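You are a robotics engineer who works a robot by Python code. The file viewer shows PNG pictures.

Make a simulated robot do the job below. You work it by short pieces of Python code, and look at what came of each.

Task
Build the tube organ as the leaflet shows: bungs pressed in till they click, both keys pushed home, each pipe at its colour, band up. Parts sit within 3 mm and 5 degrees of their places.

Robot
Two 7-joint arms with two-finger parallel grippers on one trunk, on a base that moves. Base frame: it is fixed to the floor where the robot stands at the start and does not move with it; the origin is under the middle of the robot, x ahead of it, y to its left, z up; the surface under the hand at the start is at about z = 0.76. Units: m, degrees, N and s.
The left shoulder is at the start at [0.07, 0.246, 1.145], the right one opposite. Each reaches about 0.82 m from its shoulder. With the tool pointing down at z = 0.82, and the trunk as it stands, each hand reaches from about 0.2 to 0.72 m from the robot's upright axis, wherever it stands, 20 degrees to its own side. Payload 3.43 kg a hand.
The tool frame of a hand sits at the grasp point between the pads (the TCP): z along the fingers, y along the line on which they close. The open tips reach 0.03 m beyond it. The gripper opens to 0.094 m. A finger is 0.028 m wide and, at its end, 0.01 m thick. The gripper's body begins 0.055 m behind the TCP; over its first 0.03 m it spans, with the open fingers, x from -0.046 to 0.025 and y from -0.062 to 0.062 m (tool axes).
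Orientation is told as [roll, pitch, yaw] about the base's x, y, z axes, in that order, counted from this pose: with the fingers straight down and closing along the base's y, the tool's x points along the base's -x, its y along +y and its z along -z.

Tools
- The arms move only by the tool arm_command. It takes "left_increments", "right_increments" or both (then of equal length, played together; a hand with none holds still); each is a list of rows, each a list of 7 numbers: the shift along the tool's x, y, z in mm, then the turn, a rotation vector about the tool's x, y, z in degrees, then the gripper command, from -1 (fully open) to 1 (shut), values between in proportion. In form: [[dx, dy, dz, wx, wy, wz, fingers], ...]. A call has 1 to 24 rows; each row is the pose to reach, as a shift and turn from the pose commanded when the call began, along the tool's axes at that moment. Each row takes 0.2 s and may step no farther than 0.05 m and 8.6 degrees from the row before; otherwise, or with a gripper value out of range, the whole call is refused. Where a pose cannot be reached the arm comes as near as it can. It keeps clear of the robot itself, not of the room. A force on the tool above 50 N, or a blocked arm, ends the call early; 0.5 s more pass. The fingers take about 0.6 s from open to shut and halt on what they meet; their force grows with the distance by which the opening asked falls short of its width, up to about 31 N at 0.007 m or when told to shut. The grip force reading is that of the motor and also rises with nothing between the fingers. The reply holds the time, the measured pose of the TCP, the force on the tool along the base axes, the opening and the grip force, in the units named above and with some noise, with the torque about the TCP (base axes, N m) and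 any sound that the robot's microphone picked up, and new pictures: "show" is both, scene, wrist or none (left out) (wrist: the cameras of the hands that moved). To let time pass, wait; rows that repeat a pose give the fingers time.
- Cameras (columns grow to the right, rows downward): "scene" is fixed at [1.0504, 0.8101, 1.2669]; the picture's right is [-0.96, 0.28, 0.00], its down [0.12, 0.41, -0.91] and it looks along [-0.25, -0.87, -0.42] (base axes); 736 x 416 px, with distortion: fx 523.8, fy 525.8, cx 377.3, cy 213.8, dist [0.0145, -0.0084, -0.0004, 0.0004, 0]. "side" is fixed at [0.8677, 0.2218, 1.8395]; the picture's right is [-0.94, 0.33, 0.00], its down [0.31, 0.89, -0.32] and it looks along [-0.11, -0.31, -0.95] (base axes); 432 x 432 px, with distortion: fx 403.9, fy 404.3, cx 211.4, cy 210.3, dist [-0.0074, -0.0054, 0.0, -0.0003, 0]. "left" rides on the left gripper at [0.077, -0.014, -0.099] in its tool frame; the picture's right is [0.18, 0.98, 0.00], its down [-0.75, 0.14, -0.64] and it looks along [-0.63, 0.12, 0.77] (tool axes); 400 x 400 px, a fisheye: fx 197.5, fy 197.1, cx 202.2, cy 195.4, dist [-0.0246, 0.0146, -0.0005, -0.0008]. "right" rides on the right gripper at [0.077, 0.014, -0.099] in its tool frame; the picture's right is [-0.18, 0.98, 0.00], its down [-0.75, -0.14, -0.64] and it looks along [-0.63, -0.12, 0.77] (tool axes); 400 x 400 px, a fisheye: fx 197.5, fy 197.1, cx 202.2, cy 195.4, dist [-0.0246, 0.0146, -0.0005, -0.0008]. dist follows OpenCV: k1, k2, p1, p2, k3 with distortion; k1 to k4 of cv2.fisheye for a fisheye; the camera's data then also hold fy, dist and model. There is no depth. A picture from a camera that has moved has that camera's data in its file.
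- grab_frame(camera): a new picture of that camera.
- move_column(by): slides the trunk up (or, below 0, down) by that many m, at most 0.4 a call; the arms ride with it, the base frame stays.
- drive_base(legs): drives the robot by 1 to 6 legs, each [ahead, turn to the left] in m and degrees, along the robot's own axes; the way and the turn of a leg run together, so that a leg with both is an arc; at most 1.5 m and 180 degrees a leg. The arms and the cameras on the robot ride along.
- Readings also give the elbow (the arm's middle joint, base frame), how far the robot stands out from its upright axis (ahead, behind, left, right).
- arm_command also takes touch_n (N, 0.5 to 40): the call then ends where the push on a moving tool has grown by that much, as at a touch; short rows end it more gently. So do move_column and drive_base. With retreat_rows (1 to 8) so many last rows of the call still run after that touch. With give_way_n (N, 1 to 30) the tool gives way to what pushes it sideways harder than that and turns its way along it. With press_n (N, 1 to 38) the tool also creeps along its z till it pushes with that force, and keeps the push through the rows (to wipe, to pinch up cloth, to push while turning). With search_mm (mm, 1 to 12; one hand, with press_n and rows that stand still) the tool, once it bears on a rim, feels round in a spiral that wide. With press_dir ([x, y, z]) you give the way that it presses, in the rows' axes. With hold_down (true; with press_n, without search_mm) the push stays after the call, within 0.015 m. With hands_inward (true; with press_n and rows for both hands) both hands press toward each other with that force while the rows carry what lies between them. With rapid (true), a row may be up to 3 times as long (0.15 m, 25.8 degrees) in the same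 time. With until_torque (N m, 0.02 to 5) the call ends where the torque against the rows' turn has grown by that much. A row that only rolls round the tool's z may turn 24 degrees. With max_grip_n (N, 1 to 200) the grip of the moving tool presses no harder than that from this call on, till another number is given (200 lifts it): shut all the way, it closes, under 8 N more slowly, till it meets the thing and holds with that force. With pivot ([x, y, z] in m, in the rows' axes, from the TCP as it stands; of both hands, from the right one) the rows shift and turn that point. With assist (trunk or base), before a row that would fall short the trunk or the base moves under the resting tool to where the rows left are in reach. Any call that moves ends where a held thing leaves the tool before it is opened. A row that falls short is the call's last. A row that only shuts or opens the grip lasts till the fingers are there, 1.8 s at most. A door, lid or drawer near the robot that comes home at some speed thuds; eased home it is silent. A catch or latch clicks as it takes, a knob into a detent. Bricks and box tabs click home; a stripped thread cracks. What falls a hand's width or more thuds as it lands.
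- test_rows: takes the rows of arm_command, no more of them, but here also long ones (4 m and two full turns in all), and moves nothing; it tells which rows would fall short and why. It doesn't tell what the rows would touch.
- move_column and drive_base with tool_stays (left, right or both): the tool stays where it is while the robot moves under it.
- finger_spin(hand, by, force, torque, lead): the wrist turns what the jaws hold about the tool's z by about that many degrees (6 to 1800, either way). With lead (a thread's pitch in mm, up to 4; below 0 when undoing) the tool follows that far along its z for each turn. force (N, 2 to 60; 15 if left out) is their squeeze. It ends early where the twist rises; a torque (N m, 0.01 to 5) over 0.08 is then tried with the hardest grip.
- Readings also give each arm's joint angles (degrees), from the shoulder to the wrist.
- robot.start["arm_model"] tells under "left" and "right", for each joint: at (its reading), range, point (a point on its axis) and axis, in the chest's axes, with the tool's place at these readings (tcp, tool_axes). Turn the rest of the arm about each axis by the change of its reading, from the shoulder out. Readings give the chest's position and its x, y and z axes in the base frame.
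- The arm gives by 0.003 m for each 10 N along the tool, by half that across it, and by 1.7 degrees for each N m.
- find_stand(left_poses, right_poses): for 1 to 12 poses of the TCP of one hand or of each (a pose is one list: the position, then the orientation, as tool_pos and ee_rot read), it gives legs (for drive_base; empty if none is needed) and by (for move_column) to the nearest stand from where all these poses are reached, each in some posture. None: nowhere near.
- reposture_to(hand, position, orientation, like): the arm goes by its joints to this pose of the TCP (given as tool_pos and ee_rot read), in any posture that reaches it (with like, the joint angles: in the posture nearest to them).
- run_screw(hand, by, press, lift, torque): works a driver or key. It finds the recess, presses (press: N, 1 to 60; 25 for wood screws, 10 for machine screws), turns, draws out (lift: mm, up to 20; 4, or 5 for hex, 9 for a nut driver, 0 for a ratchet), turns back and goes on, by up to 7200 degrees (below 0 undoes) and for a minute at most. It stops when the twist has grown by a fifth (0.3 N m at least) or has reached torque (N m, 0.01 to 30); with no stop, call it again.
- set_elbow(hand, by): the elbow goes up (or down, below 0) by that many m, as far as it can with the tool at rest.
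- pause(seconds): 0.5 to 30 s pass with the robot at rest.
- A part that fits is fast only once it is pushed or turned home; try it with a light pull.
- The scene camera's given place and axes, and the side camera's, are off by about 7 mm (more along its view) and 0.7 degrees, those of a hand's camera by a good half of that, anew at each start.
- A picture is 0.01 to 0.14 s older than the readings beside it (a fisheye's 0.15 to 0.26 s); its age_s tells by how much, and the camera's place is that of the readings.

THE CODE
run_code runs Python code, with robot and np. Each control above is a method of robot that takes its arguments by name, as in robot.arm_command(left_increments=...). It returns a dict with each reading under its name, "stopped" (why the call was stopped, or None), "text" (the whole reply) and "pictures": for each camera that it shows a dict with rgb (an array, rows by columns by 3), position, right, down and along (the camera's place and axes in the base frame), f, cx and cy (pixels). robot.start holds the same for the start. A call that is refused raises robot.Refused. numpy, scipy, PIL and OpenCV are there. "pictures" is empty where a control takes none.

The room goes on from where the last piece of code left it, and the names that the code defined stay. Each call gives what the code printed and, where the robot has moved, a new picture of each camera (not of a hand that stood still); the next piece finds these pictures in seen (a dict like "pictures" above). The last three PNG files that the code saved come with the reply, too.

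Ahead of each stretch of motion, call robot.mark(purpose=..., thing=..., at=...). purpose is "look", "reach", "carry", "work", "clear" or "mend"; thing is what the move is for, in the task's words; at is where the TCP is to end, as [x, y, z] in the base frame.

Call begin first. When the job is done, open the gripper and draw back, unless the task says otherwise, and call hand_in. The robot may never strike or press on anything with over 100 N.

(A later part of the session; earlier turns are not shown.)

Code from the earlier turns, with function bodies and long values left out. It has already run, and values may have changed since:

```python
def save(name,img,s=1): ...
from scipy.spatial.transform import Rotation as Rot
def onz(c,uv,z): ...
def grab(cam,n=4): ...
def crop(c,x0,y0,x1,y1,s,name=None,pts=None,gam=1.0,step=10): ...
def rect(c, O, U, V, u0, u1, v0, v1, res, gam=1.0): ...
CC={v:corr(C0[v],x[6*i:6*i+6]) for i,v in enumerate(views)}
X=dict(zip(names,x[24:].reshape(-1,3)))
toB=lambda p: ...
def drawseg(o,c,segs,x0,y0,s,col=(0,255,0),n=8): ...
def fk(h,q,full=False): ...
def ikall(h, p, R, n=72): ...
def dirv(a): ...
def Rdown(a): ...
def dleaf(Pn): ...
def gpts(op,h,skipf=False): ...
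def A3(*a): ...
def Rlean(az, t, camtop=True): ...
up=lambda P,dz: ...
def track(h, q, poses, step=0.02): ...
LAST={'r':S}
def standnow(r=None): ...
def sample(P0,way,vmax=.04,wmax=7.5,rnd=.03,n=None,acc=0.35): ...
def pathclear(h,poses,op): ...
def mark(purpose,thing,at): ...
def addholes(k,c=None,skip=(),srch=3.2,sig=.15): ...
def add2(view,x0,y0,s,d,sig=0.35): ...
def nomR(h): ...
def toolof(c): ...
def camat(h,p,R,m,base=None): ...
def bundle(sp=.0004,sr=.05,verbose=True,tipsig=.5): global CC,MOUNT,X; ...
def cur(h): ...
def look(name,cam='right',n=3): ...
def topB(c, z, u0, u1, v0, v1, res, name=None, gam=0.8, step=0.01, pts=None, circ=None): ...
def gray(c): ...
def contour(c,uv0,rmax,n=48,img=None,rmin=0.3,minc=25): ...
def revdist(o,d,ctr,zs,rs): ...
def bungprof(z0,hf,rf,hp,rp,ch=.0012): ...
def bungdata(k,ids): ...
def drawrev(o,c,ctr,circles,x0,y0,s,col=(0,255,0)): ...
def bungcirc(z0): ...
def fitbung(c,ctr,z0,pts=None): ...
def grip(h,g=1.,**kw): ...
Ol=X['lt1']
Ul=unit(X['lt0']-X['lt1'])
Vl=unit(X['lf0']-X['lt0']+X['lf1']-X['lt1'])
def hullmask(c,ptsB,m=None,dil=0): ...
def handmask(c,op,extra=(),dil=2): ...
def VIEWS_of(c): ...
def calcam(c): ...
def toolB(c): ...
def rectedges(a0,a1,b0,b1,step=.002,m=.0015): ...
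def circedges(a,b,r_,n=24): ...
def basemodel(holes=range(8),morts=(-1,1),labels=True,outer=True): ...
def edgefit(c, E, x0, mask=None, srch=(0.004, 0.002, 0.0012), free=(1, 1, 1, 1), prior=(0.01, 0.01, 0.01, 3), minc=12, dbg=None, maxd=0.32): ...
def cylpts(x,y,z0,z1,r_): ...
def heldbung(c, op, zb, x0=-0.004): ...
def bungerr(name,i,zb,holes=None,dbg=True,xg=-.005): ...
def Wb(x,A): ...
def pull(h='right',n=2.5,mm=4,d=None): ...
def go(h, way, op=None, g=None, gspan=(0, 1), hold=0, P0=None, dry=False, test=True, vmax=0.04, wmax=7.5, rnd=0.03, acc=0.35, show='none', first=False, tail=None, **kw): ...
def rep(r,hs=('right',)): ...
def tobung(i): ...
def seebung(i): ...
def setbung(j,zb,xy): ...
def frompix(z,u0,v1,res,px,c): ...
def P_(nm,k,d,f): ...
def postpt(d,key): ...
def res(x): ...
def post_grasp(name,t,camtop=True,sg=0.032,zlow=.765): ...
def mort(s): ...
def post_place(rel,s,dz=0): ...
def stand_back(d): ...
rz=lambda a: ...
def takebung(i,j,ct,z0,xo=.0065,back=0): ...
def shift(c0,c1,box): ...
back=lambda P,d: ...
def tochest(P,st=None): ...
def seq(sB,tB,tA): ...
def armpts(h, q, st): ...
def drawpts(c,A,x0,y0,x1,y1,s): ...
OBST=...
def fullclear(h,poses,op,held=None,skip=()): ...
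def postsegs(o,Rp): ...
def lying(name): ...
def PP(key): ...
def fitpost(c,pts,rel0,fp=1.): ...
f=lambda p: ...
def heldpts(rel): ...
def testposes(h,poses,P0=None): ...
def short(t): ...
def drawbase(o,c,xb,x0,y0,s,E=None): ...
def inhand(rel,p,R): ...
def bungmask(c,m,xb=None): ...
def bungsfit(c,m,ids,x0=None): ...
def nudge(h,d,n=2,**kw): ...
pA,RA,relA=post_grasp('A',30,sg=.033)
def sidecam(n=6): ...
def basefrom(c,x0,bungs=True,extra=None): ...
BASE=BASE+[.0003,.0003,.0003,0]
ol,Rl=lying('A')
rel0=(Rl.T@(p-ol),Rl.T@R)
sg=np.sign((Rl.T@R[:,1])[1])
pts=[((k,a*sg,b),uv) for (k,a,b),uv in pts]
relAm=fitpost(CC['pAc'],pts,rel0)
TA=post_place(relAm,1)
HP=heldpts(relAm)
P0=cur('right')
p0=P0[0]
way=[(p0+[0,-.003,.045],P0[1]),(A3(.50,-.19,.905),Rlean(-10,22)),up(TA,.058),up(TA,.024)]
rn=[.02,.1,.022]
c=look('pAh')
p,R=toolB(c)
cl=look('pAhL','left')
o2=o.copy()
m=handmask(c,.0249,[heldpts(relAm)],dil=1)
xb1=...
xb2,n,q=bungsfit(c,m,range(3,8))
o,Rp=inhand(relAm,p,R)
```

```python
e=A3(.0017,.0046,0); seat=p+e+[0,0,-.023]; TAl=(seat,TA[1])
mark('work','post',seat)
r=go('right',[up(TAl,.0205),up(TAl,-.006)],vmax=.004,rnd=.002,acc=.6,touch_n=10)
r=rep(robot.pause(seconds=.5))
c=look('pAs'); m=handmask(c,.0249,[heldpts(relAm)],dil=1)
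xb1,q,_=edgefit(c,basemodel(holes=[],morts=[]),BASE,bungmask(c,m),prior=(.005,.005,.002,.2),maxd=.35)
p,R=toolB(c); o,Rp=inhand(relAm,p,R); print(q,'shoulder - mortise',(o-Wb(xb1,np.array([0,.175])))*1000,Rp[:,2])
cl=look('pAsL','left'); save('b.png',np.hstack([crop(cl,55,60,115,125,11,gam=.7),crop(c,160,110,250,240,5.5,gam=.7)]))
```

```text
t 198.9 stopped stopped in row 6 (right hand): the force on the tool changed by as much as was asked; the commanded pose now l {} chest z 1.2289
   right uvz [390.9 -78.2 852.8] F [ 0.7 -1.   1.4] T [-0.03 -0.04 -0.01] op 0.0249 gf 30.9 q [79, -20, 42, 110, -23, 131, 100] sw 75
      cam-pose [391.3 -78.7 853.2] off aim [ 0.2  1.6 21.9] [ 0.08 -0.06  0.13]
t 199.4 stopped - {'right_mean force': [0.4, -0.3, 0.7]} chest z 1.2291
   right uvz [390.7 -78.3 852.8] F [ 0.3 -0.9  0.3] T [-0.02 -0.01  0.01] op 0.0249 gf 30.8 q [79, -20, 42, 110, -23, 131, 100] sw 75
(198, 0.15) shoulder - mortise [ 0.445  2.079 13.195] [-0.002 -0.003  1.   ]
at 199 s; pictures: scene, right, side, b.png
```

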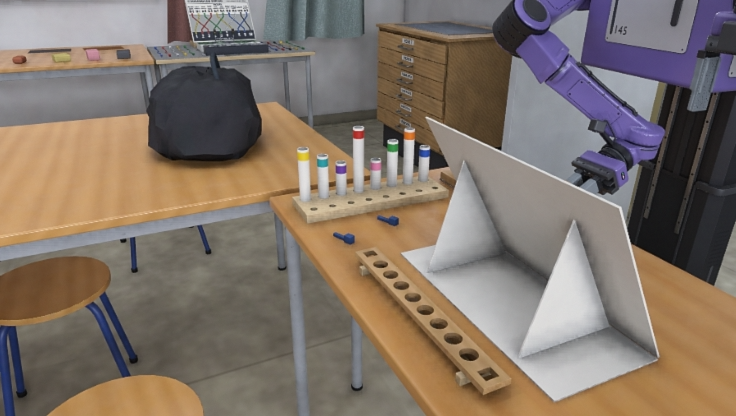

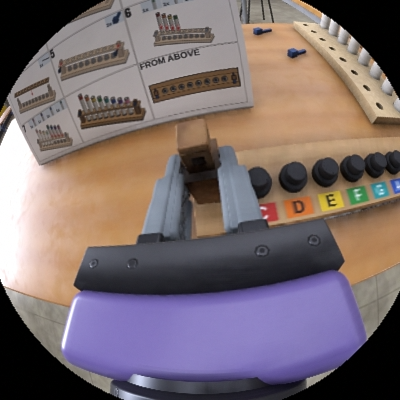

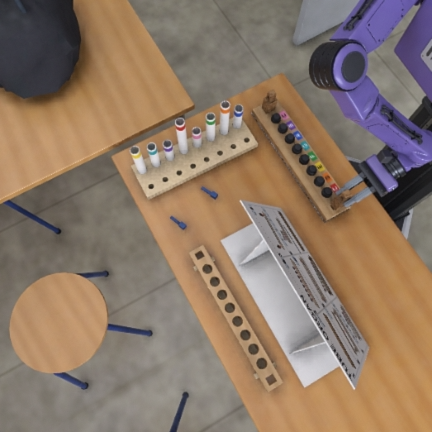

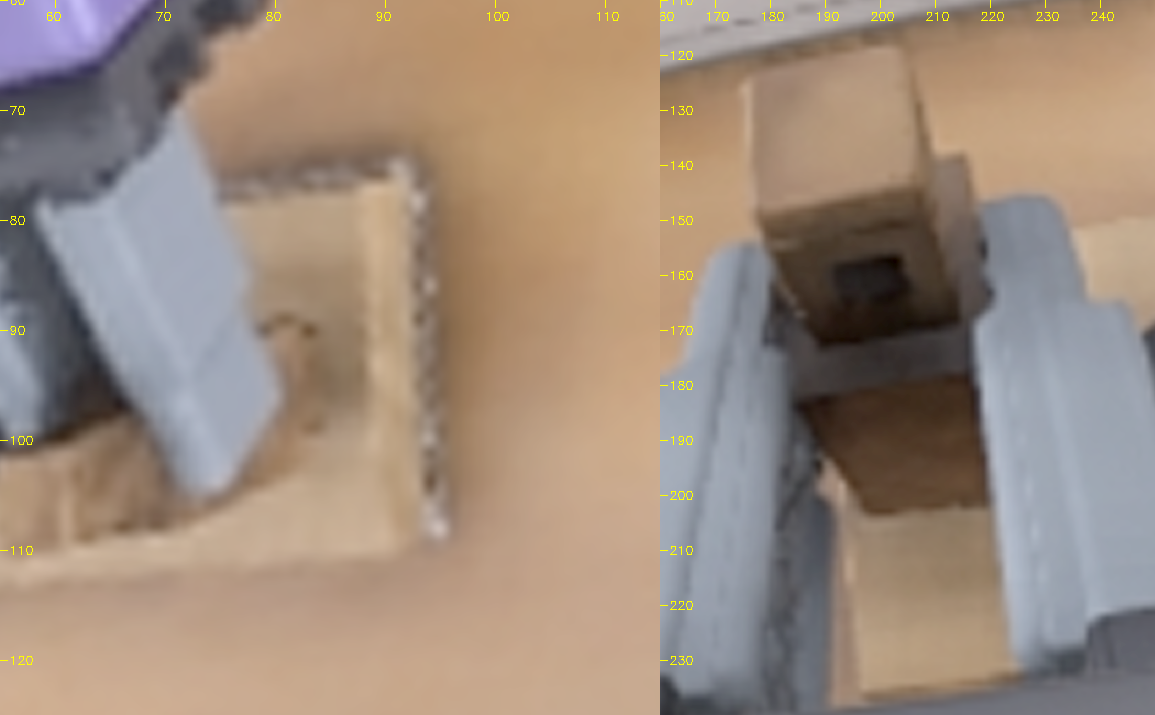

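```python
p,R=cur('right'); seat=p+[-.0001,-.0019,-.016]; TAl=(seat,TA[1])
r=go('right',[up(TAl,.0165),up(TAl,-.005)],vmax=.003,rnd=.001,acc=.6,touch_n=10)
r=rep(robot.pause(seconds=.5))
c=look('pAs'); m=handmask(c,.0249,[heldpts(relAm)],dil=1)
xb1,q,_=edgefit(c,basemodel(holes=[],morts=[]),BASE,bungmask(c,m),prior=(.005,.005,.002,.2),maxd=.35)
p,R=toolB(c); o,Rp=inhand(relAm,p,R); print(q,'shoulder - mortise',(o-Wb(xb1,np.array([0,.175])))*1000,Rp[:,2])
cl=look('pAsL','left'); save('b.png',np.hstack([crop(cl,55,60,115,125,11,gam=.7),crop(c,160,110,250,240,5.5,gam=.7)]))
```

```text
t 202.1 stopped stopped in row 9 (right hand): the force on the tool changed by as much as was asked; the commanded pose now l {} chest z 1.228
   right uvz [390.6 -79.2 835.7] F [ 2.1 -2.2  1.9] T [-0.05 -0.1  -0.02] op 0.0249 gf 31.3 q [71, -15, 43, 107, -34, 135, 92] sw 84
      cam-pose [391.  -81.3 836.4] off aim [ 0.  -0.   4.4] [-0.3  -0.51 -0.24]
t 202.7 stopped - {'right_mean force': [2.1, -1.9, 1.6]} chest z 1.2281
   right uvz [390.8 -79.2 835.8] F [ 1.8 -2.1  1.2] T [-0.07 -0.17 -0.07] op 0.0249 gf 30.5 q [71, -15, 43, 107, -34, 134, 92] sw 84
(194, 0.14) shoulder - mortise [ 0.59   0.305 -2.893] [-0.005  0.005  1.   ]
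at 203 s; pictures: scene, right, side, b.png
```

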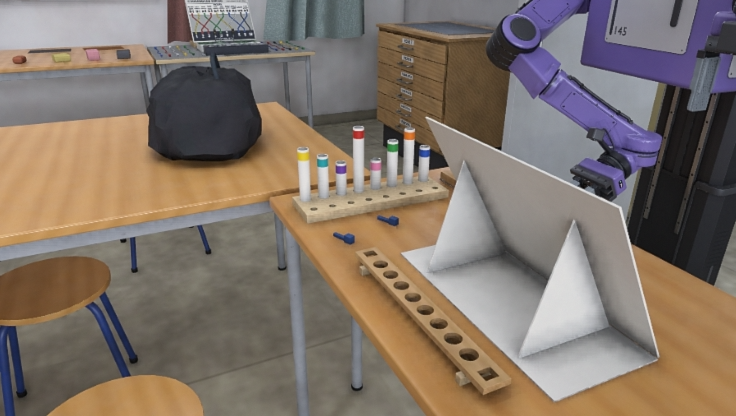

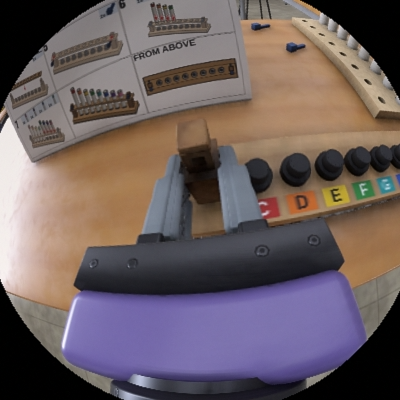

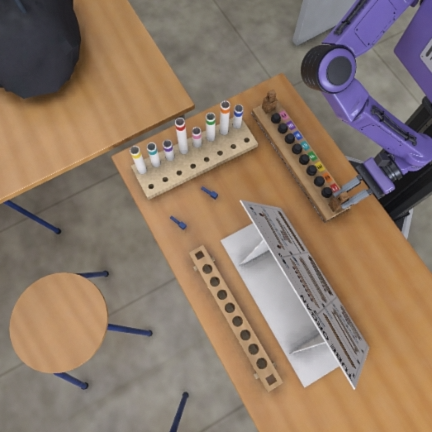

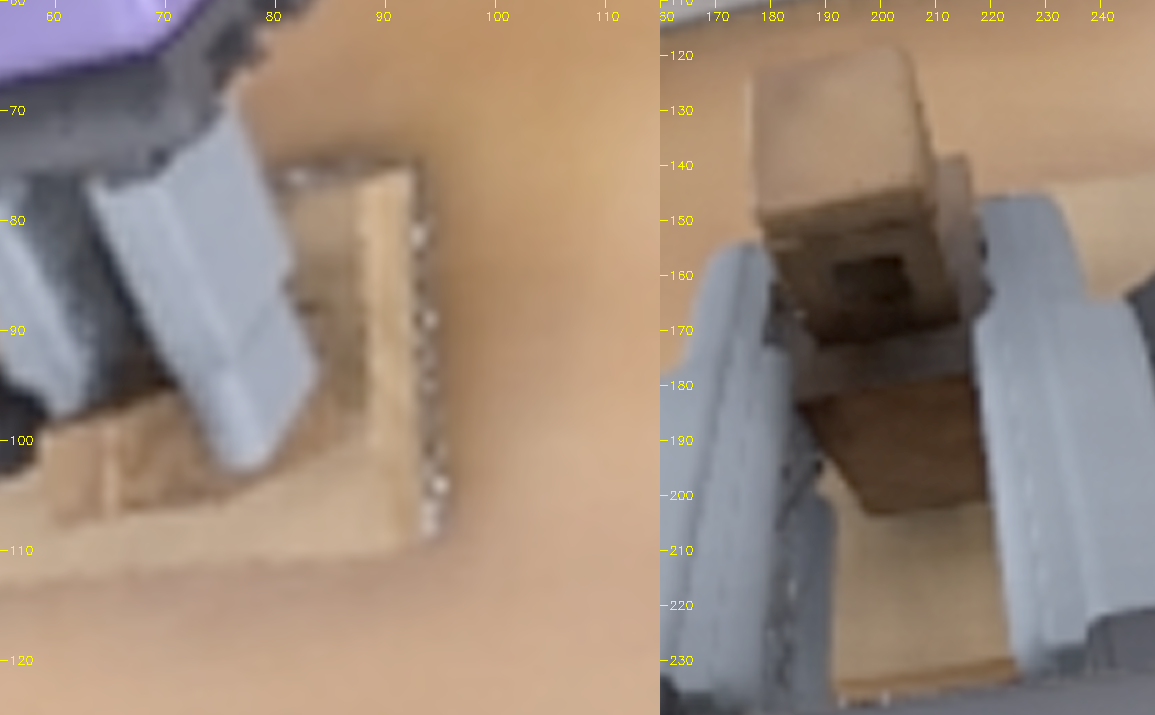

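```python
save('a.png',rect(CC['pAh'],Ol,Ul,Vl,0,.43,.10,.31,0.0003,0.8))
OBST['post9']=((.400,-.094,.78),(.431,-.066,.866))
RAIL=np.array([toB(X['R%d'%i]) for i in range(10)]); rc=RAIL.mean(0); dr=RAIL[9]-RAIL[0]; RYAW=np.degrees(np.arctan2(-dr[0],dr[1])); print(rc,RYAW,np.linalg.norm(dr))
c0,Rc0=standnow(); print(c0)
for d in (.125,.14,.155):
  for dz in (0,.025):
    st=(c0+Rc0[:,0]*d+[0,0,dz],Rc0)
    for lean in (0,):
        P=(A3(rc[0],rc[1],.803),Rdown(90+RYAW)); s=ikall('left',*tochest(P,st),72); s=s[(s[:,5]<0)&(s[:,1]<90)&(abs(s[:,13])<70)]
        print(d,dz,[(int(a[13]),round(dleaf(armpts('left',a[:7],st).reshape(-1,3)).min()*1000)) for a in s[::2]])
print(pathclear('left',[P],.06))
```

```text
[0.805 0.033 0.782] 0.48818922411519927 0.3494470424407565
[ 0.091 -0.115  1.228]
0.125 0 [(-29, 35), (-20, 39), (-10, 40), (0, 40), (9, 40), (20, 41), (29, 37), (40, 31), (49, 23), (59, 14), (69, 7)]
0.125 0.025 [(-29, 36), (-20, 39), (-10, 40), (0, 40), (9, 40), (20, 41), (29, 38), (40, 32), (49, 25), (59, 16), (69, 8)]
0.14 0 [(-24, 39), (-15, 40), (-4, 41), (4, 42), (15, 42), (24, 42), (34, 40), (45, 32), (54, 23), (64, 15)]
0.14 0.025 [(-29, 39), (-20, 40), (-10, 41), (0, 42), (9, 42), (20, 42), (29, 42), (40, 38), (49, 30), (59, 21), (69, 12)]
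0.155 0 [(-24, 41), (-15, 42), (-4, 43), (4, 44), (15, 44), (24, 44), (34, 43), (45, 37), (54, 28), (64, 19)]
0.155 0.025 [(-24, 41), (-15, 42), (-4, 44), (4, 44), (15, 44), (24, 44), (34, 43), (45, 39), (54, 30), (64, 21)]
{'leaf': 102, 'pipes': 411, 'zmin': np.float64(13.0)}
at 203 s; pictures: a.png
```

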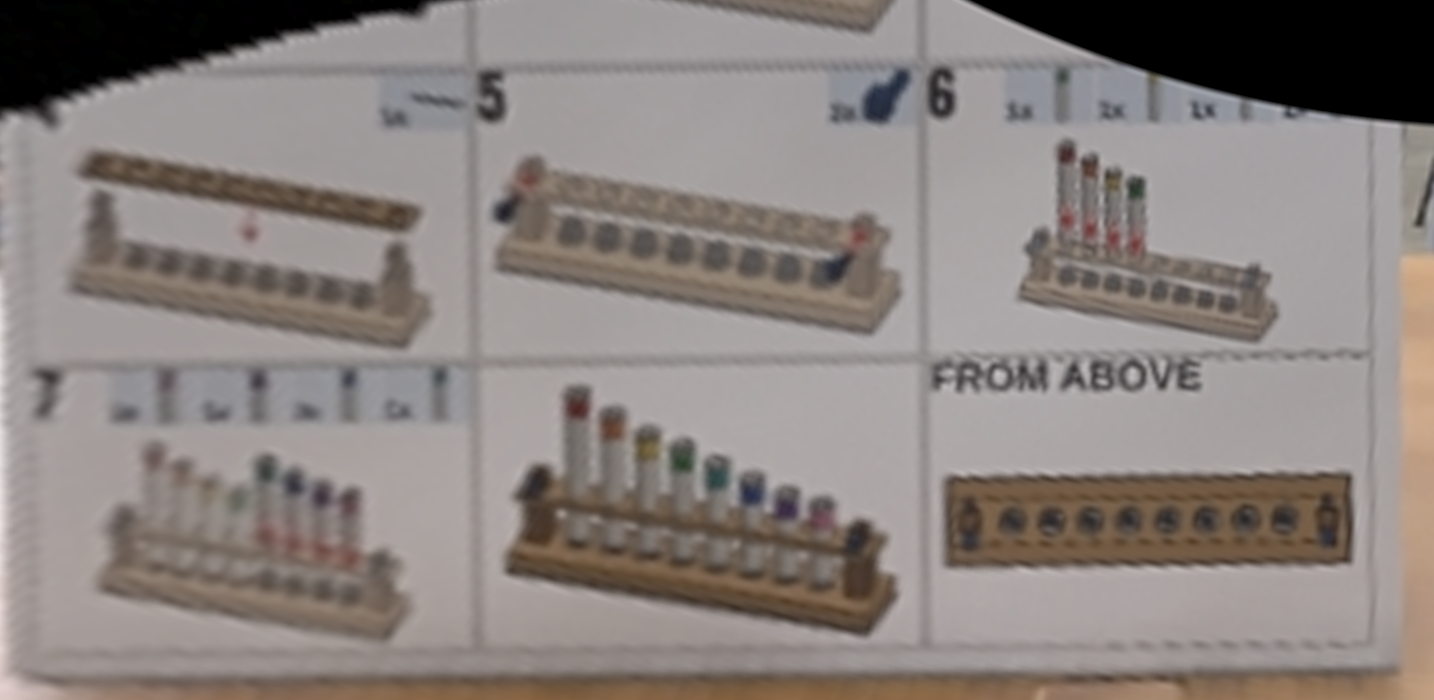

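```python
from PIL import Image
a=robot.grab_frame(camera='scene'); b=robot.grab_frame(camera='side')
Image.fromarray(a['pictures']['scene']['rgb']).resize((1472,832),Image.LANCZOS).save('sc.png')
Image.fromarray(b['pictures']['side']['rgb']).resize((1080,1080),Image.LANCZOS).save('sd.png')
```

```text
at 203 s; pictures: sc.png, sd.png
```

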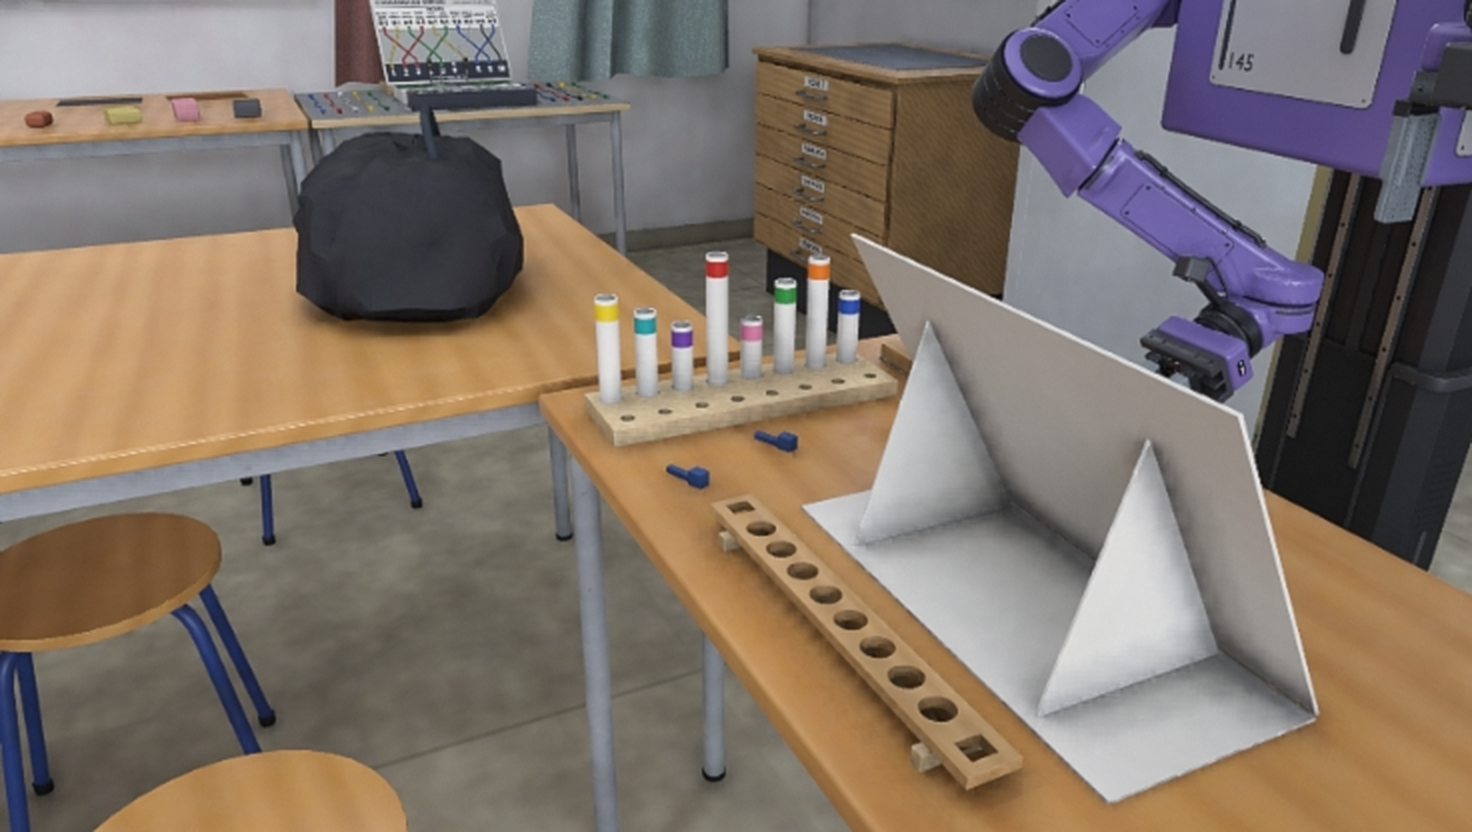

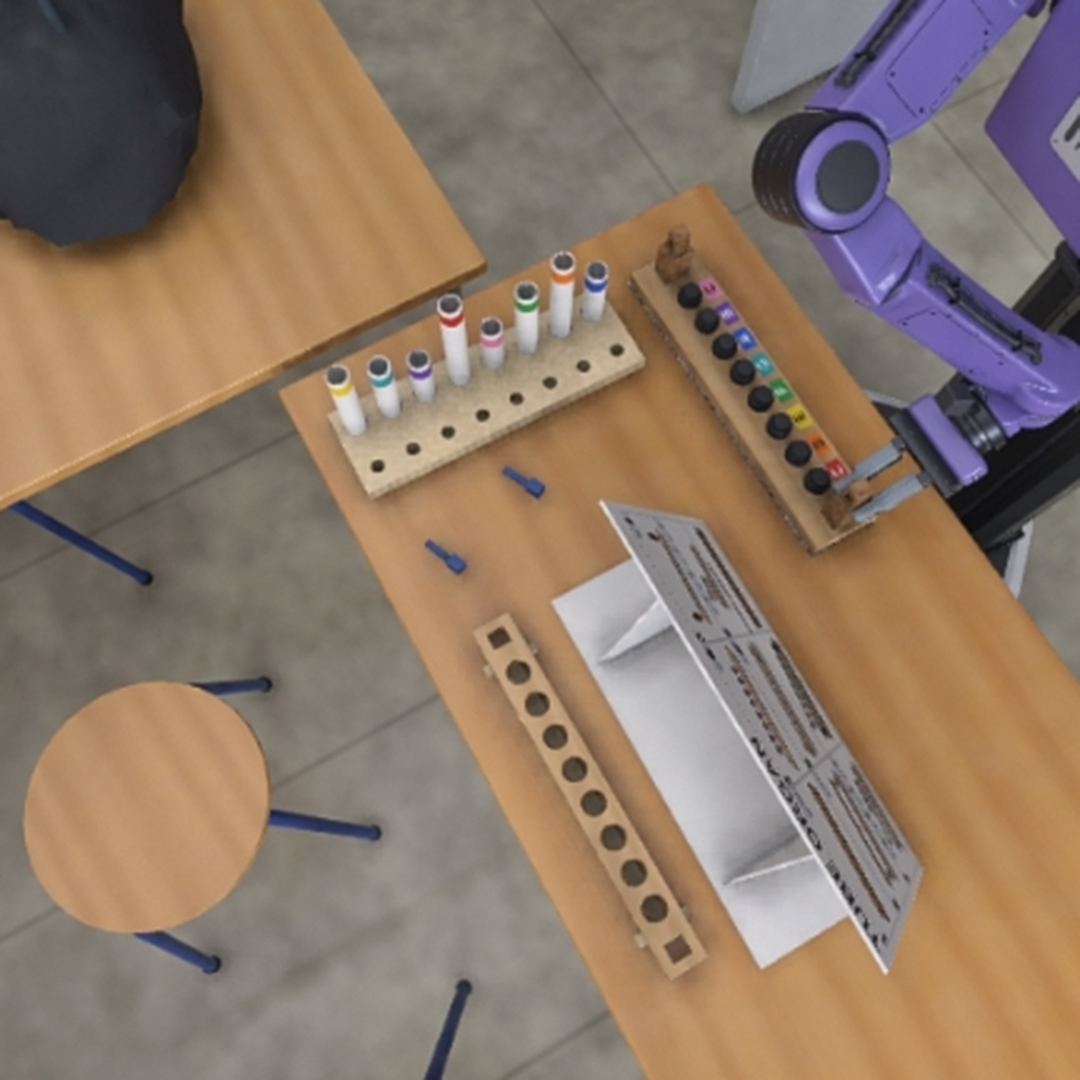

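```python
P0=cur('right'); print(P0[0])
RK2=Rdown(113)
wayR=[up(P0,.075),(A3(.47,-.2,.93),Rlean(0,25)),(A3(.66,-.29,.90),Rdown(75))]
for way in (wayR,[up(P0,.075),(A3(.47,-.2,.93),Rlean(0,25)),(A3(.66,-.29,.90),RK2)]):
    ps=sample(P0,way,.045,8.2,.04); print(len(ps)); fullclear('right',ps,.034)
    print(testposes('right',ps[:24]) if len(ps)<=24 else testposes('right',ps[1::2]+[ps[-1]]))
stF=stand_back(-.13); print(stF[0])
qL=np.array(LAST['r']['left_joint angles'])
RR=Rdown(90+RYAW); PICK=(A3(rc[0],rc[1],.803),RR)
for nm,P,st in (('pick',PICK,stF),('lift',up(PICK,.285),stF),('place',(A3(BASE[0],BASE[1],.863),Rdown(89.6)),standnow())):
    s=ikall('left',*tochest(P,st),n=36); print(nm)
    for x in s[(s[:,5]<0)&(s[:,13]>-15)&(s[:,13]<105)]: print('  ',x[:7].round(),'sw',x[13].round(),'leaf',round(dleaf(armpts('left',x[:7],st)).min()*1000),'elbow',(st[1]@x[7:10]+st[0]).round(2))
```

```text
[ 0.39  -0.081  0.837]
17
{'arm': {}, 'hand': {'leaf': (32, 14), 'bungs': (21, 0), 'post9': (2, 1)}} end q [ 86.  25.  73.  72.  68.  84. -56.] sw [83. 89. 92. 88. 83. 78.] err 0.0
every row is in reach
22
{'arm': {}, 'hand': {'leaf': (35, 19), 'bungs': (20, 0), 'post9': (2, 1)}} end q [ 89.  24.  67.  72.  74.  80. -93.] sw [83. 89. 93. 88. 84. 80. 76. 72.] err 0.0
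right hand would fall short: row 4 (row 4: the arm would meet the robot's body; short by 0.029 m and 8.0 degrees; another posture of the arm reaches the last pose; with assist the robot looks for a place from which the rows are in reach)
[ 0.221 -0.124  1.228]
pick
   [100. -11.  -7.  66.  26. -41. -78.] sw -10.0 leaf 40 elbow [0.59 0.04 1.25]
   [101.  -5.   1.  66.  10. -40. -70.] sw 0.0 leaf 40 elbow [0.59 0.07 1.25]
   [100.   0.   9.  66.  -5. -41. -61.] sw 10.0 leaf 41 elbow [0.6  0.09 1.25]
   [ 99.   6.  17.  66. -20. -43. -52.] sw 20.0 leaf 41 elbow [0.6  0.12 1.24]
   [ 97.  11.  26.  66. -32. -47. -45.] sw 30.0 leaf 39 elbow [0.6  0.14 1.23]
   [ 94.  16.  35.  66. -43. -52. -38.] sw 40.0 leaf 33 elbow [0.6  0.16 1.22]
   [ 90.  21.  44.  66. -52. -57. -34.] sw 50.0 leaf 25 elbow [0.59 0.18 1.21]
   [ 85.  25.  54.  66. -60. -63. -30.] sw 60.0 leaf 16 elbow [0.58 0.2  1.19]
   [ 79.  28.  65.  66. -68. -69. -27.] sw 70.0 leaf 8 elbow [0.58 0.21 1.17]
   [ 73.  30.  76.  66. -74. -75. -25.] sw 80.0 leaf 3 elbow [0.57 0.22 1.14]
   [ 66.  31.  87.  66. -80. -81. -24.] sw 90.0 leaf 0 elbow [0.56 0.22 1.12]
   [ 60.  30.  99.  66. -86. -87. -23.] sw 100.0 leaf 0 elbow [0.55 0.22 1.1 ]
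lift
   [141. -11.  -3.  83.  30. -68. -69.] sw -10.0 leaf 188 elbow [0.51 0.05 1.43]
   [141.  -3.   4.  83.  18. -67. -62.] sw 0.0 leaf 188 elbow [0.51 0.08 1.43]
   [140.   4.  11.  83.   7. -68. -54.] sw 10.0 leaf 188 elbow [0.52 0.11 1.43]
   [138.  10.  19.  83.  -4. -70. -46.] sw 20.0 leaf 188 elbow [0.52 0.14 1.42]
   [135.  17.  26.  83. -13. -74. -39.] sw 30.0 leaf 188 elbow [0.53 0.17 1.41]
   [131.  23.  35.  83. -22. -79. -32.] sw 40.0 leaf 188 elbow [0.53 0.2  1.39]
   [127.  28.  44.  83. -29. -85. -25.] sw 50.0 leaf 188 elbow [0.54 0.22 1.37]
   [120.  33.  54.  83. -35. -91. -19.] sw 60.0 leaf 188 elbow [0.55 0.24 1.34]
   [113.  37.  66.  83. -40. -99. -14.] sw 70.0 leaf 188 elbow [0.55 0.25 1.31]
   [ 104.   39.   78.   83.  -45. -107.   -8.] sw 80.0 leaf 188 elbow [0.56 0.26 1.28]
   [  95.   40.   91.   83.  -48. -116.   -3.] sw 90.0 leaf 188 elbow [0.56 0.26 1.25]
   [  86.   39.  104.   83.  -50. -125.    3.] sw 100.0 leaf 177 elbow [0.56 0.26 1.22]
   [ -60.  147. -126.   83.  -35.  -91.  -19.] sw 60.0 leaf 188 elbow [0.55 0.24 1.34]
place
   [109. -22.  46.  91. -51. -49.  20.] sw 40.0 leaf 205 elbow [ 0.42 -0.02  1.29]
   [103. -17.  51.  91. -59. -56.  26.] sw 50.0 leaf 205 elbow [ 0.44 -0.    1.27]
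   [ 97. -13.  56.  91. -65. -64.  30.] sw 60.0 leaf 205 elbow [0.45 0.02 1.24]
   [ 90.  -9.  61.  91. -70. -72.  33.] sw 70.0 leaf 205 elbow [0.45 0.04 1.21]
   [ 83.  -6.  67.  91. -75. -80.  36.] sw 80.0 leaf 205 elbow [0.46 0.05 1.18]
   [ 76.  -3.  73.  91. -79. -88.  37.] sw 90.0 leaf 205 elbow [0.45 0.06 1.15]
   [ 69.  -1.  79.  91. -82. -97.  39.] sw 100.0 leaf 205 elbow [0.44 0.07 1.12]
at 203 s; pictures: scene, side
```

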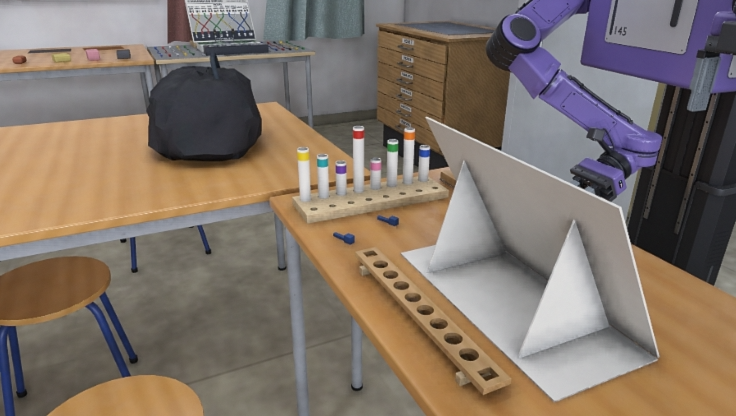

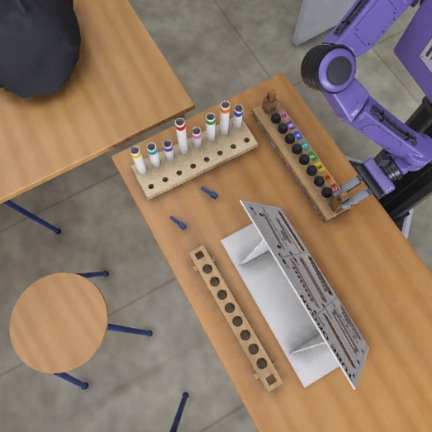

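```python
P0=cur('right'); az=np.degrees(np.arctan2(P0[1][1,2],P0[1][0,2])); print(az)
wayR=[(P0[0]+[.008,0,.075],Rlean(az,52)),(A3(.47,-.2,.93),Rlean(0,22)@Rot.from_euler('z',-15,degrees=True).as_matrix()),(A3(.675,-.29,.89),RK2)]
ps=sample(P0,wayR,.045,8.2,[.02,.06]); print(len(ps)); fullclear('right',ps,.034); print(testposes('right',ps))
stN=standnow()
Q=track('right',LAST['r']['right_joint angles'],[tochest(P,stN) for P in ps]); q=Q[-1,:7]
seq=[tochest((A3(.805,-.241,.80),RK2),stF),tochest((A3(.78,-.27,.92),RK2),stF),tochest((A3(.5,-.38,.93),Rdown(160)),stN),tochest((A3(.36,-.431,.875),Rdown(180)),stN),tochest((A3(.39,-.431,.875),Rdown(180)),stN)]
print(track('right',q,seq).round(1))
# left arm
for HP in (A3(.64,.045,1.11),A3(.665,.045,1.11)):
  s=ikall('left',*tochest((HP,RR),stN),n=36); s=s[(s[:,5]<0)&(s[:,0]>0)]
  for sw in (20,30,40):
    qh=s[np.argmin(abs(s[:,13]-sw)),:7]; out=[]
    for f in np.linspace(0,1,11):
        qq=qL+(qh-qL)*f; p,R=fk('left',qq); p=stN[0]+stN[1]@p; R=stN[1]@R
        out.append(np.r_[p,dleaf(gpts(.094,'left')@R.T+p).min(),np.degrees(np.arccos(-R[2,2]))])
    out=np.array(out); print(HP,sw,qh.round(),'min leaf',out[:,3].min().round(3),'max tilt',out[:,4].max().round(),'zmin',out[:,2].min().round(3),'mid',out[5,:3].round(2))
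    T=track('left',qh,[tochest(P,stF) for P in [(A3(.805,.033,1.05),RR),(A3(.805,.033,.87),RR),PICK,up(PICK,.285)]]+[tochest(P,stN) for P in [(A3(.55,-.1,1.05),RR),(A3(.414,-.256,.92),RR)]])
    print('   sw',T[:,10].round(),'leaf',[round(dleaf(armpts('left',t[:7],stF)).min()*1000) for t in T[:4]])
```

```text
-0.644370870145859
20
{'arm': {}, 'hand': {'leaf': (25, 17), 'bungs': (20, 0), 'post9': (2, 0)}} end q [ 87.  21.  68.  66.  75.  80. -96.] sw [85. 91. 90. 86. 81. 77. 73.] err 0.0
right hand would fall short: row 3 (row 3: the arm would meet the robot's body; short by 0.013 m and 3.0 degrees; another posture of the arm reaches the last pose; with assist the robot looks for a place from which the rows are in reach)
[[  74.8    6.3   68.2   46.    74.5   73.9  -96.3    0.3   -0.3   -0.1   74.8    0. ]
 [  91.3   22.7   68.    75.4   73.3   82.4  -89.6    0.3   -0.3   -0.    72.6    0. ]
 [ 105.1   58.3   54.3  118.3   64.    78.3 -127.9    0.2   -0.5    0.    72.6    0. ]
 [ 107.3   87.2   35.8  138.7   39.1   77.9 -148.7    0.1   -0.5   -0.    80.1    0. ]
 [ 107.5   80.1   37.8  133.7   45.5   74.6 -147.     0.1   -0.5   -0.    76.2    0. ]]
code95:15: RuntimeWarning: invalid value encountered in arccos
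  out.append(np.r_[p,dleaf(gpts(.094,'left')@R.T+p).min(),np.degrees(np.arccos(-R[2,2]))])
[0.64  0.045 1.11 ] 20 [146.  12.  18.  93.  -4. -69. -45.] min leaf 0.056 max tilt nan zmin 1.105 mid [0.48 0.13 1.11]
   sw [20. 17. 17. 20. 12. 34.] leaf [154, 65, 41, 188]
[0.64  0.045 1.11 ] 30 [143.  19.  25.  93. -14. -73. -37.] min leaf 0.056 max tilt nan zmin 1.106 mid [0.49 0.14 1.11]
   sw [29. 27. 26. 30. 22. 34.] leaf [154, 63, 41, 188]
[0.64  0.045 1.11 ] 40 [139.  26.  33.  93. -22. -79. -29.] min leaf 0.056 max tilt nan zmin 1.106 mid [0.5  0.15 1.11]
   sw [39. 36. 36. 40. 31. 34.] leaf [154, 62, 36, 188]
[0.665 0.045 1.11 ] 20 [142.  11.  18.  86.  -3. -72. -46.] min leaf 0.047 max tilt nan zmin 1.103 mid [0.49 0.14 1.11]
   sw [19. 17. 17. 20. 12. 33.] leaf [154, 65, 41, 188]
[0.665 0.045 1.11 ] 30 [139.  18.  26.  86. -12. -76. -38.] min leaf 0.05 max tilt nan zmin 1.106 mid [0.5  0.15 1.11]
   sw [29. 26. 26. 30. 21. 34.] leaf [154, 63, 41, 188]
[0.665 0.045 1.11 ] 40 [135.  24.  34.  86. -20. -81. -31.] min leaf 0.053 max tilt nan zmin 1.106 mid [0.51 0.16 1.11]
   sw [39. 36. 36. 40. 31. 34.] leaf [154, 62, 36, 188]
at 203 s; pictures: scene, side
```

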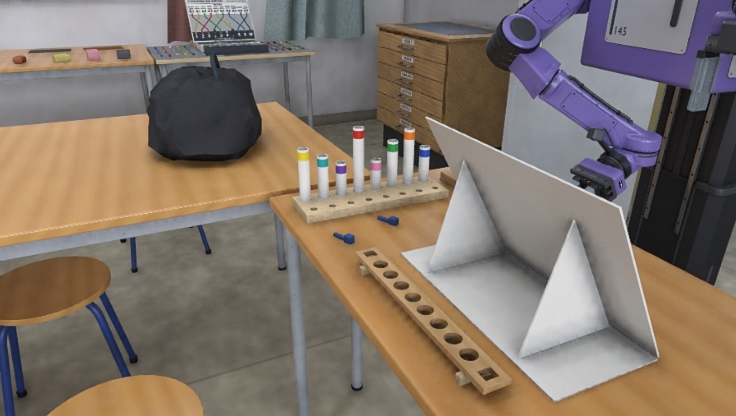

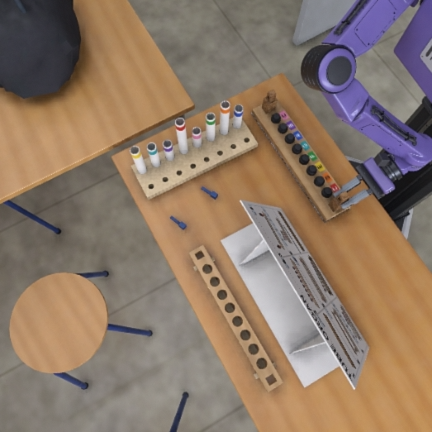

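```python
P0=cur('right')
for du,dz,t in [(.02,.07,60),(.03,.07,60),(.02,.07,55),(.03,.07,52),(.04,.07,50),(.0,.065,60)]:
  for mid in [(A3(.48,-.2,.92),Rlean(0,25)),(A3(.48,-.2,.92),Rlean(0,30)@Rot.from_euler('z',-12,degrees=True).as_matrix())]:
    way=[(P0[0]+[du,0,dz],Rlean(az,t)),mid,(A3(.675,-.295,.89),RK2)]
    ps=sample(P0,way,.045,8.2,[.015,.06]); print(du,dz,t,len(ps),testposes('right',ps)[:90]); fullclear('right',ps,.034)
```

```text
0.02 0.07 60 22 every row is in reach
{'arm': {}, 'hand': {'leaf': (29, 18), 'bungs': (20, 0), 'post9': (2, 0)}} end q [ 88.  22.  67.  66.  76.  79. -97.] sw [83. 88. 92. 87. 83. 78. 74. 71.] err 0.0
0.02 0.07 60 20 every row is in reach
{'arm': {}, 'hand': {'leaf': (30, 17), 'bungs': (20, 0), 'post9': (2, 0)}} end q [ 90.  21.  62.  66.  81.  77. -96.] sw [83. 86. 86. 81. 76. 72. 67.] err 0.0
0.03 0.07 60 22 every row is in reach
{'arm': {}, 'hand': {'leaf': (29, 18), 'bungs': (19, 0), 'post9': (2, 0)}} end q [ 88.  22.  66.  66.  76.  79. -97.] sw [83. 88. 91. 87. 82. 78. 74. 71.] err 0.0
0.03 0.07 60 20 every row is in reach
{'arm': {}, 'hand': {'leaf': (30, 17), 'bungs': (19, 0), 'post9': (2, 0)}} end q [ 90.  21.  62.  66.  81.  77. -96.] sw [83. 86. 86. 81. 76. 71. 67.] err 0.0
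0.02 0.07 55 21 every row is in reach
{'arm': {}, 'hand': {'leaf': (29, 17), 'bungs': (20, 0), 'post9': (2, 0)}} end q [ 88.  22.  67.  66.  75.  80. -97.] sw [84. 91. 91. 87. 82. 78. 73.] err 0.0
0.02 0.07 55 20 every row is in reach
{'arm': {}, 'hand': {'leaf': (31, 17), 'bungs': (19, 0), 'post9': (2, 0)}} end q [ 90.  21.  63.  66.  80.  77. -96.] sw [84. 89. 86. 81. 76. 72. 68.] err 0.0
0.03 0.07 52 21 every row is in reach
{'arm': {}, 'hand': {'leaf': (29, 17), 'bungs': (19, 0), 'post9': (2, 0)}} end q [ 87.  22.  67.  66.  75.  80. -97.] sw [85. 92. 91. 87. 82. 78. 73.] err 0.0
0.03 0.07 52 20 every row is in reach
{'arm': {}, 'hand': {'leaf': (31, 17), 'bungs': (18, 0), 'post9': (2, 0)}} end q [ 90.  21.  63.  66.  80.  77. -96.] sw [85. 89. 86. 82. 77. 72. 68.] err 0.0
0.04 0.07 50 21 every row is in reach
{'arm': {}, 'hand': {'leaf': (29, 17), 'organ': (39, 0), 'bungs': (18, 0), 'post9': (2, 0)}} end q [ 87.  22.  67.  66.  75.  80. -97.] sw [85. 92. 91. 87. 82. 78. 73.] err 0.0
0.04 0.07 50 20 every row is in reach
{'arm': {}, 'hand': {'leaf': (31, 17), 'organ': (39, 0), 'bungs': (17, 0), 'post9': (2, 0)}} end q [ 90.  21.  63.  66.  80.  77. -96.] sw [85. 90. 87. 82. 77. 72. 68.] err 0.0
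0.0 0.065 60 22 every row is in reach
{'arm': {}, 'hand': {'leaf': (29, 18), 'bungs': (20, 0), 'post9': (2, 0)}} end q [ 88.  22.  67.  66.  76.  79. -97.] sw [83. 89. 92. 87. 83. 79. 74. 71.] err 0.0
0.0 0.065 60 20 every row is in reach
{'arm': {}, 'hand': {'leaf': (30, 17), 'bungs': (20, 0), 'post9': (2, 0)}} end q [ 90.  21.  62.  66.  81.  77. -96.] sw [83. 87. 86. 81. 76. 72. 67.] err 0.0
at 203 s; pictures: scene, side
```

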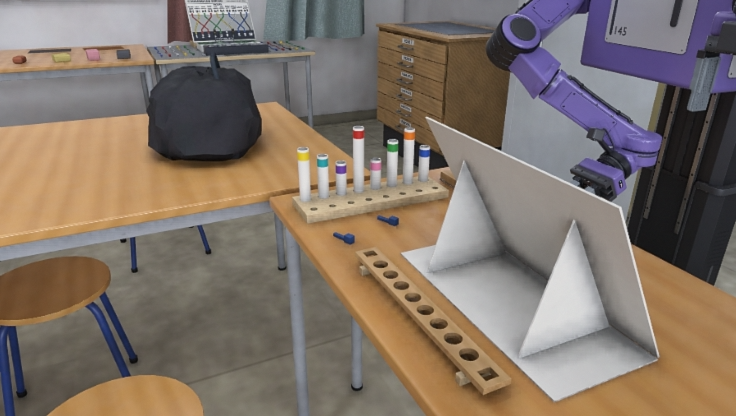

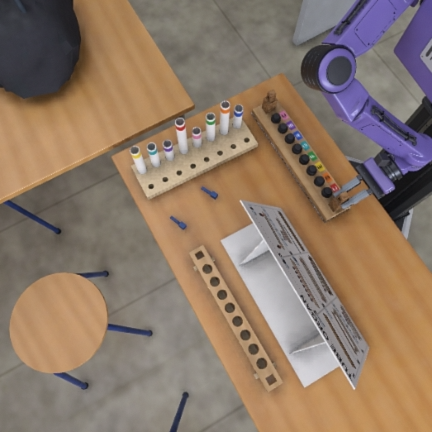

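```python
P0=cur('right')
way=[(P0[0]+[.025,0,.078],Rlean(az,56)),(A3(.48,-.2,.925),Rlean(0,30)@Rot.from_euler('z',-12,degrees=True).as_matrix()),(A3(.675,-.295,.89),RK2)]
ps=sample(P0,way,.045,8.2,[.015,.06]); fullclear('right',ps,.036)
mark('clear','post',way[-1][0])
r=go('right',way,op=.036,first=True,vmax=.045,wmax=8.2,rnd=[.015,.06],hold=1)
c=look('K1far'); cs=sidecam()
save('a.png',c['rgb'],2); crop(cs,230,60,400,260,5,'b.png',step=20)
```

```text
{'arm': {}, 'hand': {'leaf': (31, 17), 'bungs': (19, 0), 'post9': (3, 0)}} end q [ 90.  21.  63.  66.  79.  77. -96.] sw [84. 88. 87. 82. 77. 73. 68.] err 0.0
t 207.7 stopped - {} chest z 1.2312
   right uvz [ 674.2 -290.1  886.3] F [ 0.  -0.3  0.3] T [-0.03  0.   -0.03] op 0.0357 gf 0.0 q [89, 20, 63, 65, 80, 77, -97] sw 68
      cam-pose [ 676.1 -290.   885.8] off aim [ 1.1  5.  -4.2] [0.41 0.6  0.06]
at 208 s; pictures: scene, right, side, a.png, b.png
```

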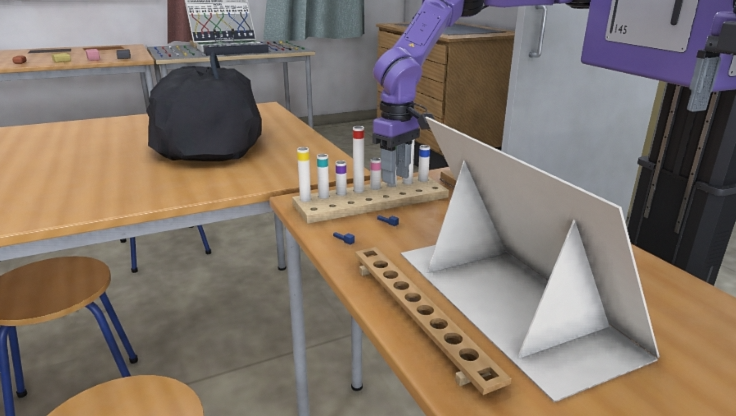

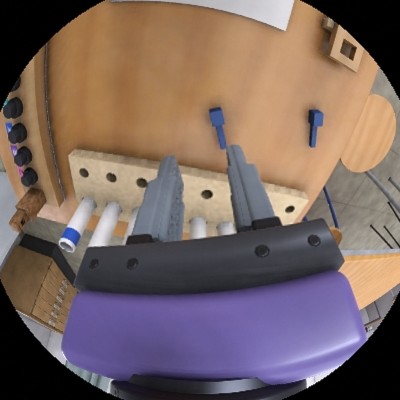

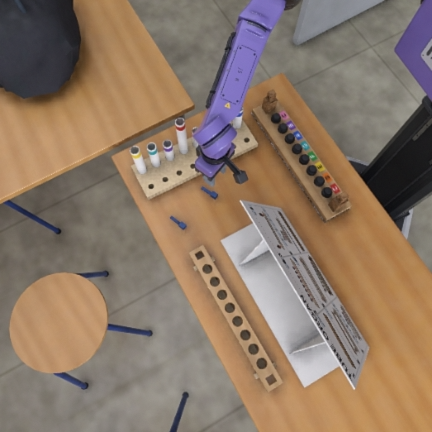

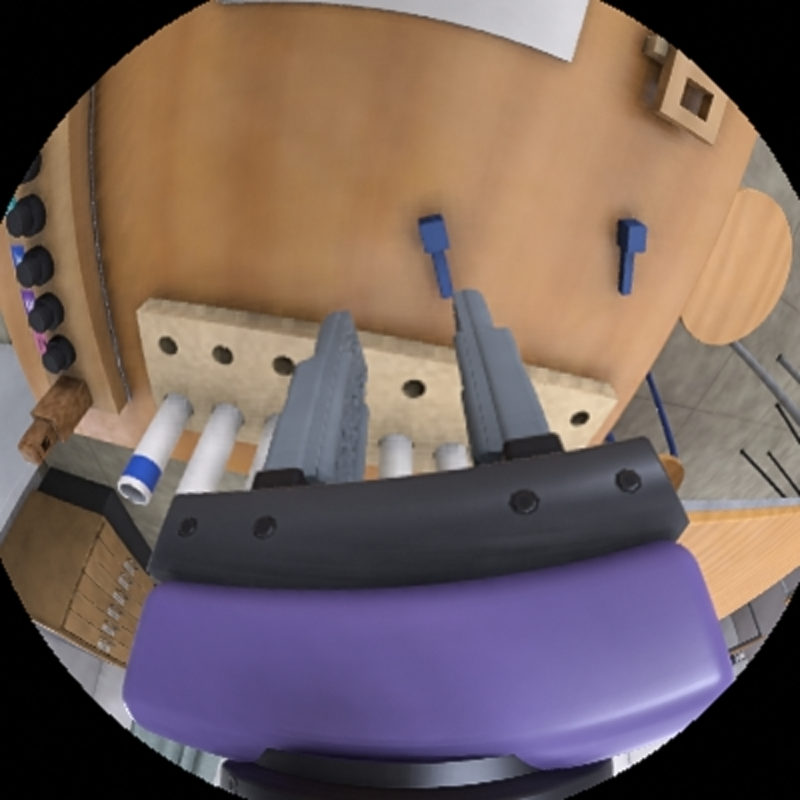

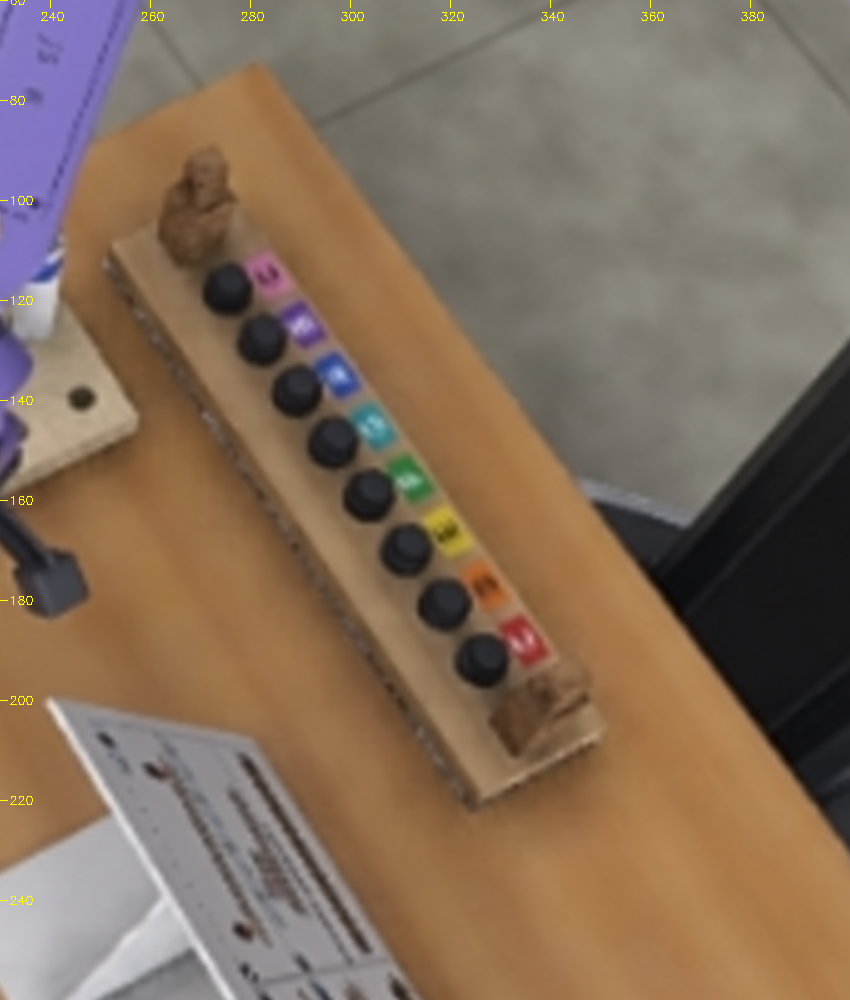

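```python
c=look('K1far',n=6)
o1=crop(c,195,95,245,160,12,gam=.7); o2=crop(c,290,95,340,160,12,gam=.7); save('a.png',np.hstack([o1,o2]))
crop(c,310,5,380,80,12,'b.png',gam=.9)
sc=dict(CC['scene'],rgb=grab('scene',8)['rgb']); crop(sc,325,205,410,250,14,'c.png',gam=.7)
```

```text
at 208 s; pictures: a.png, b.png, c.png
```

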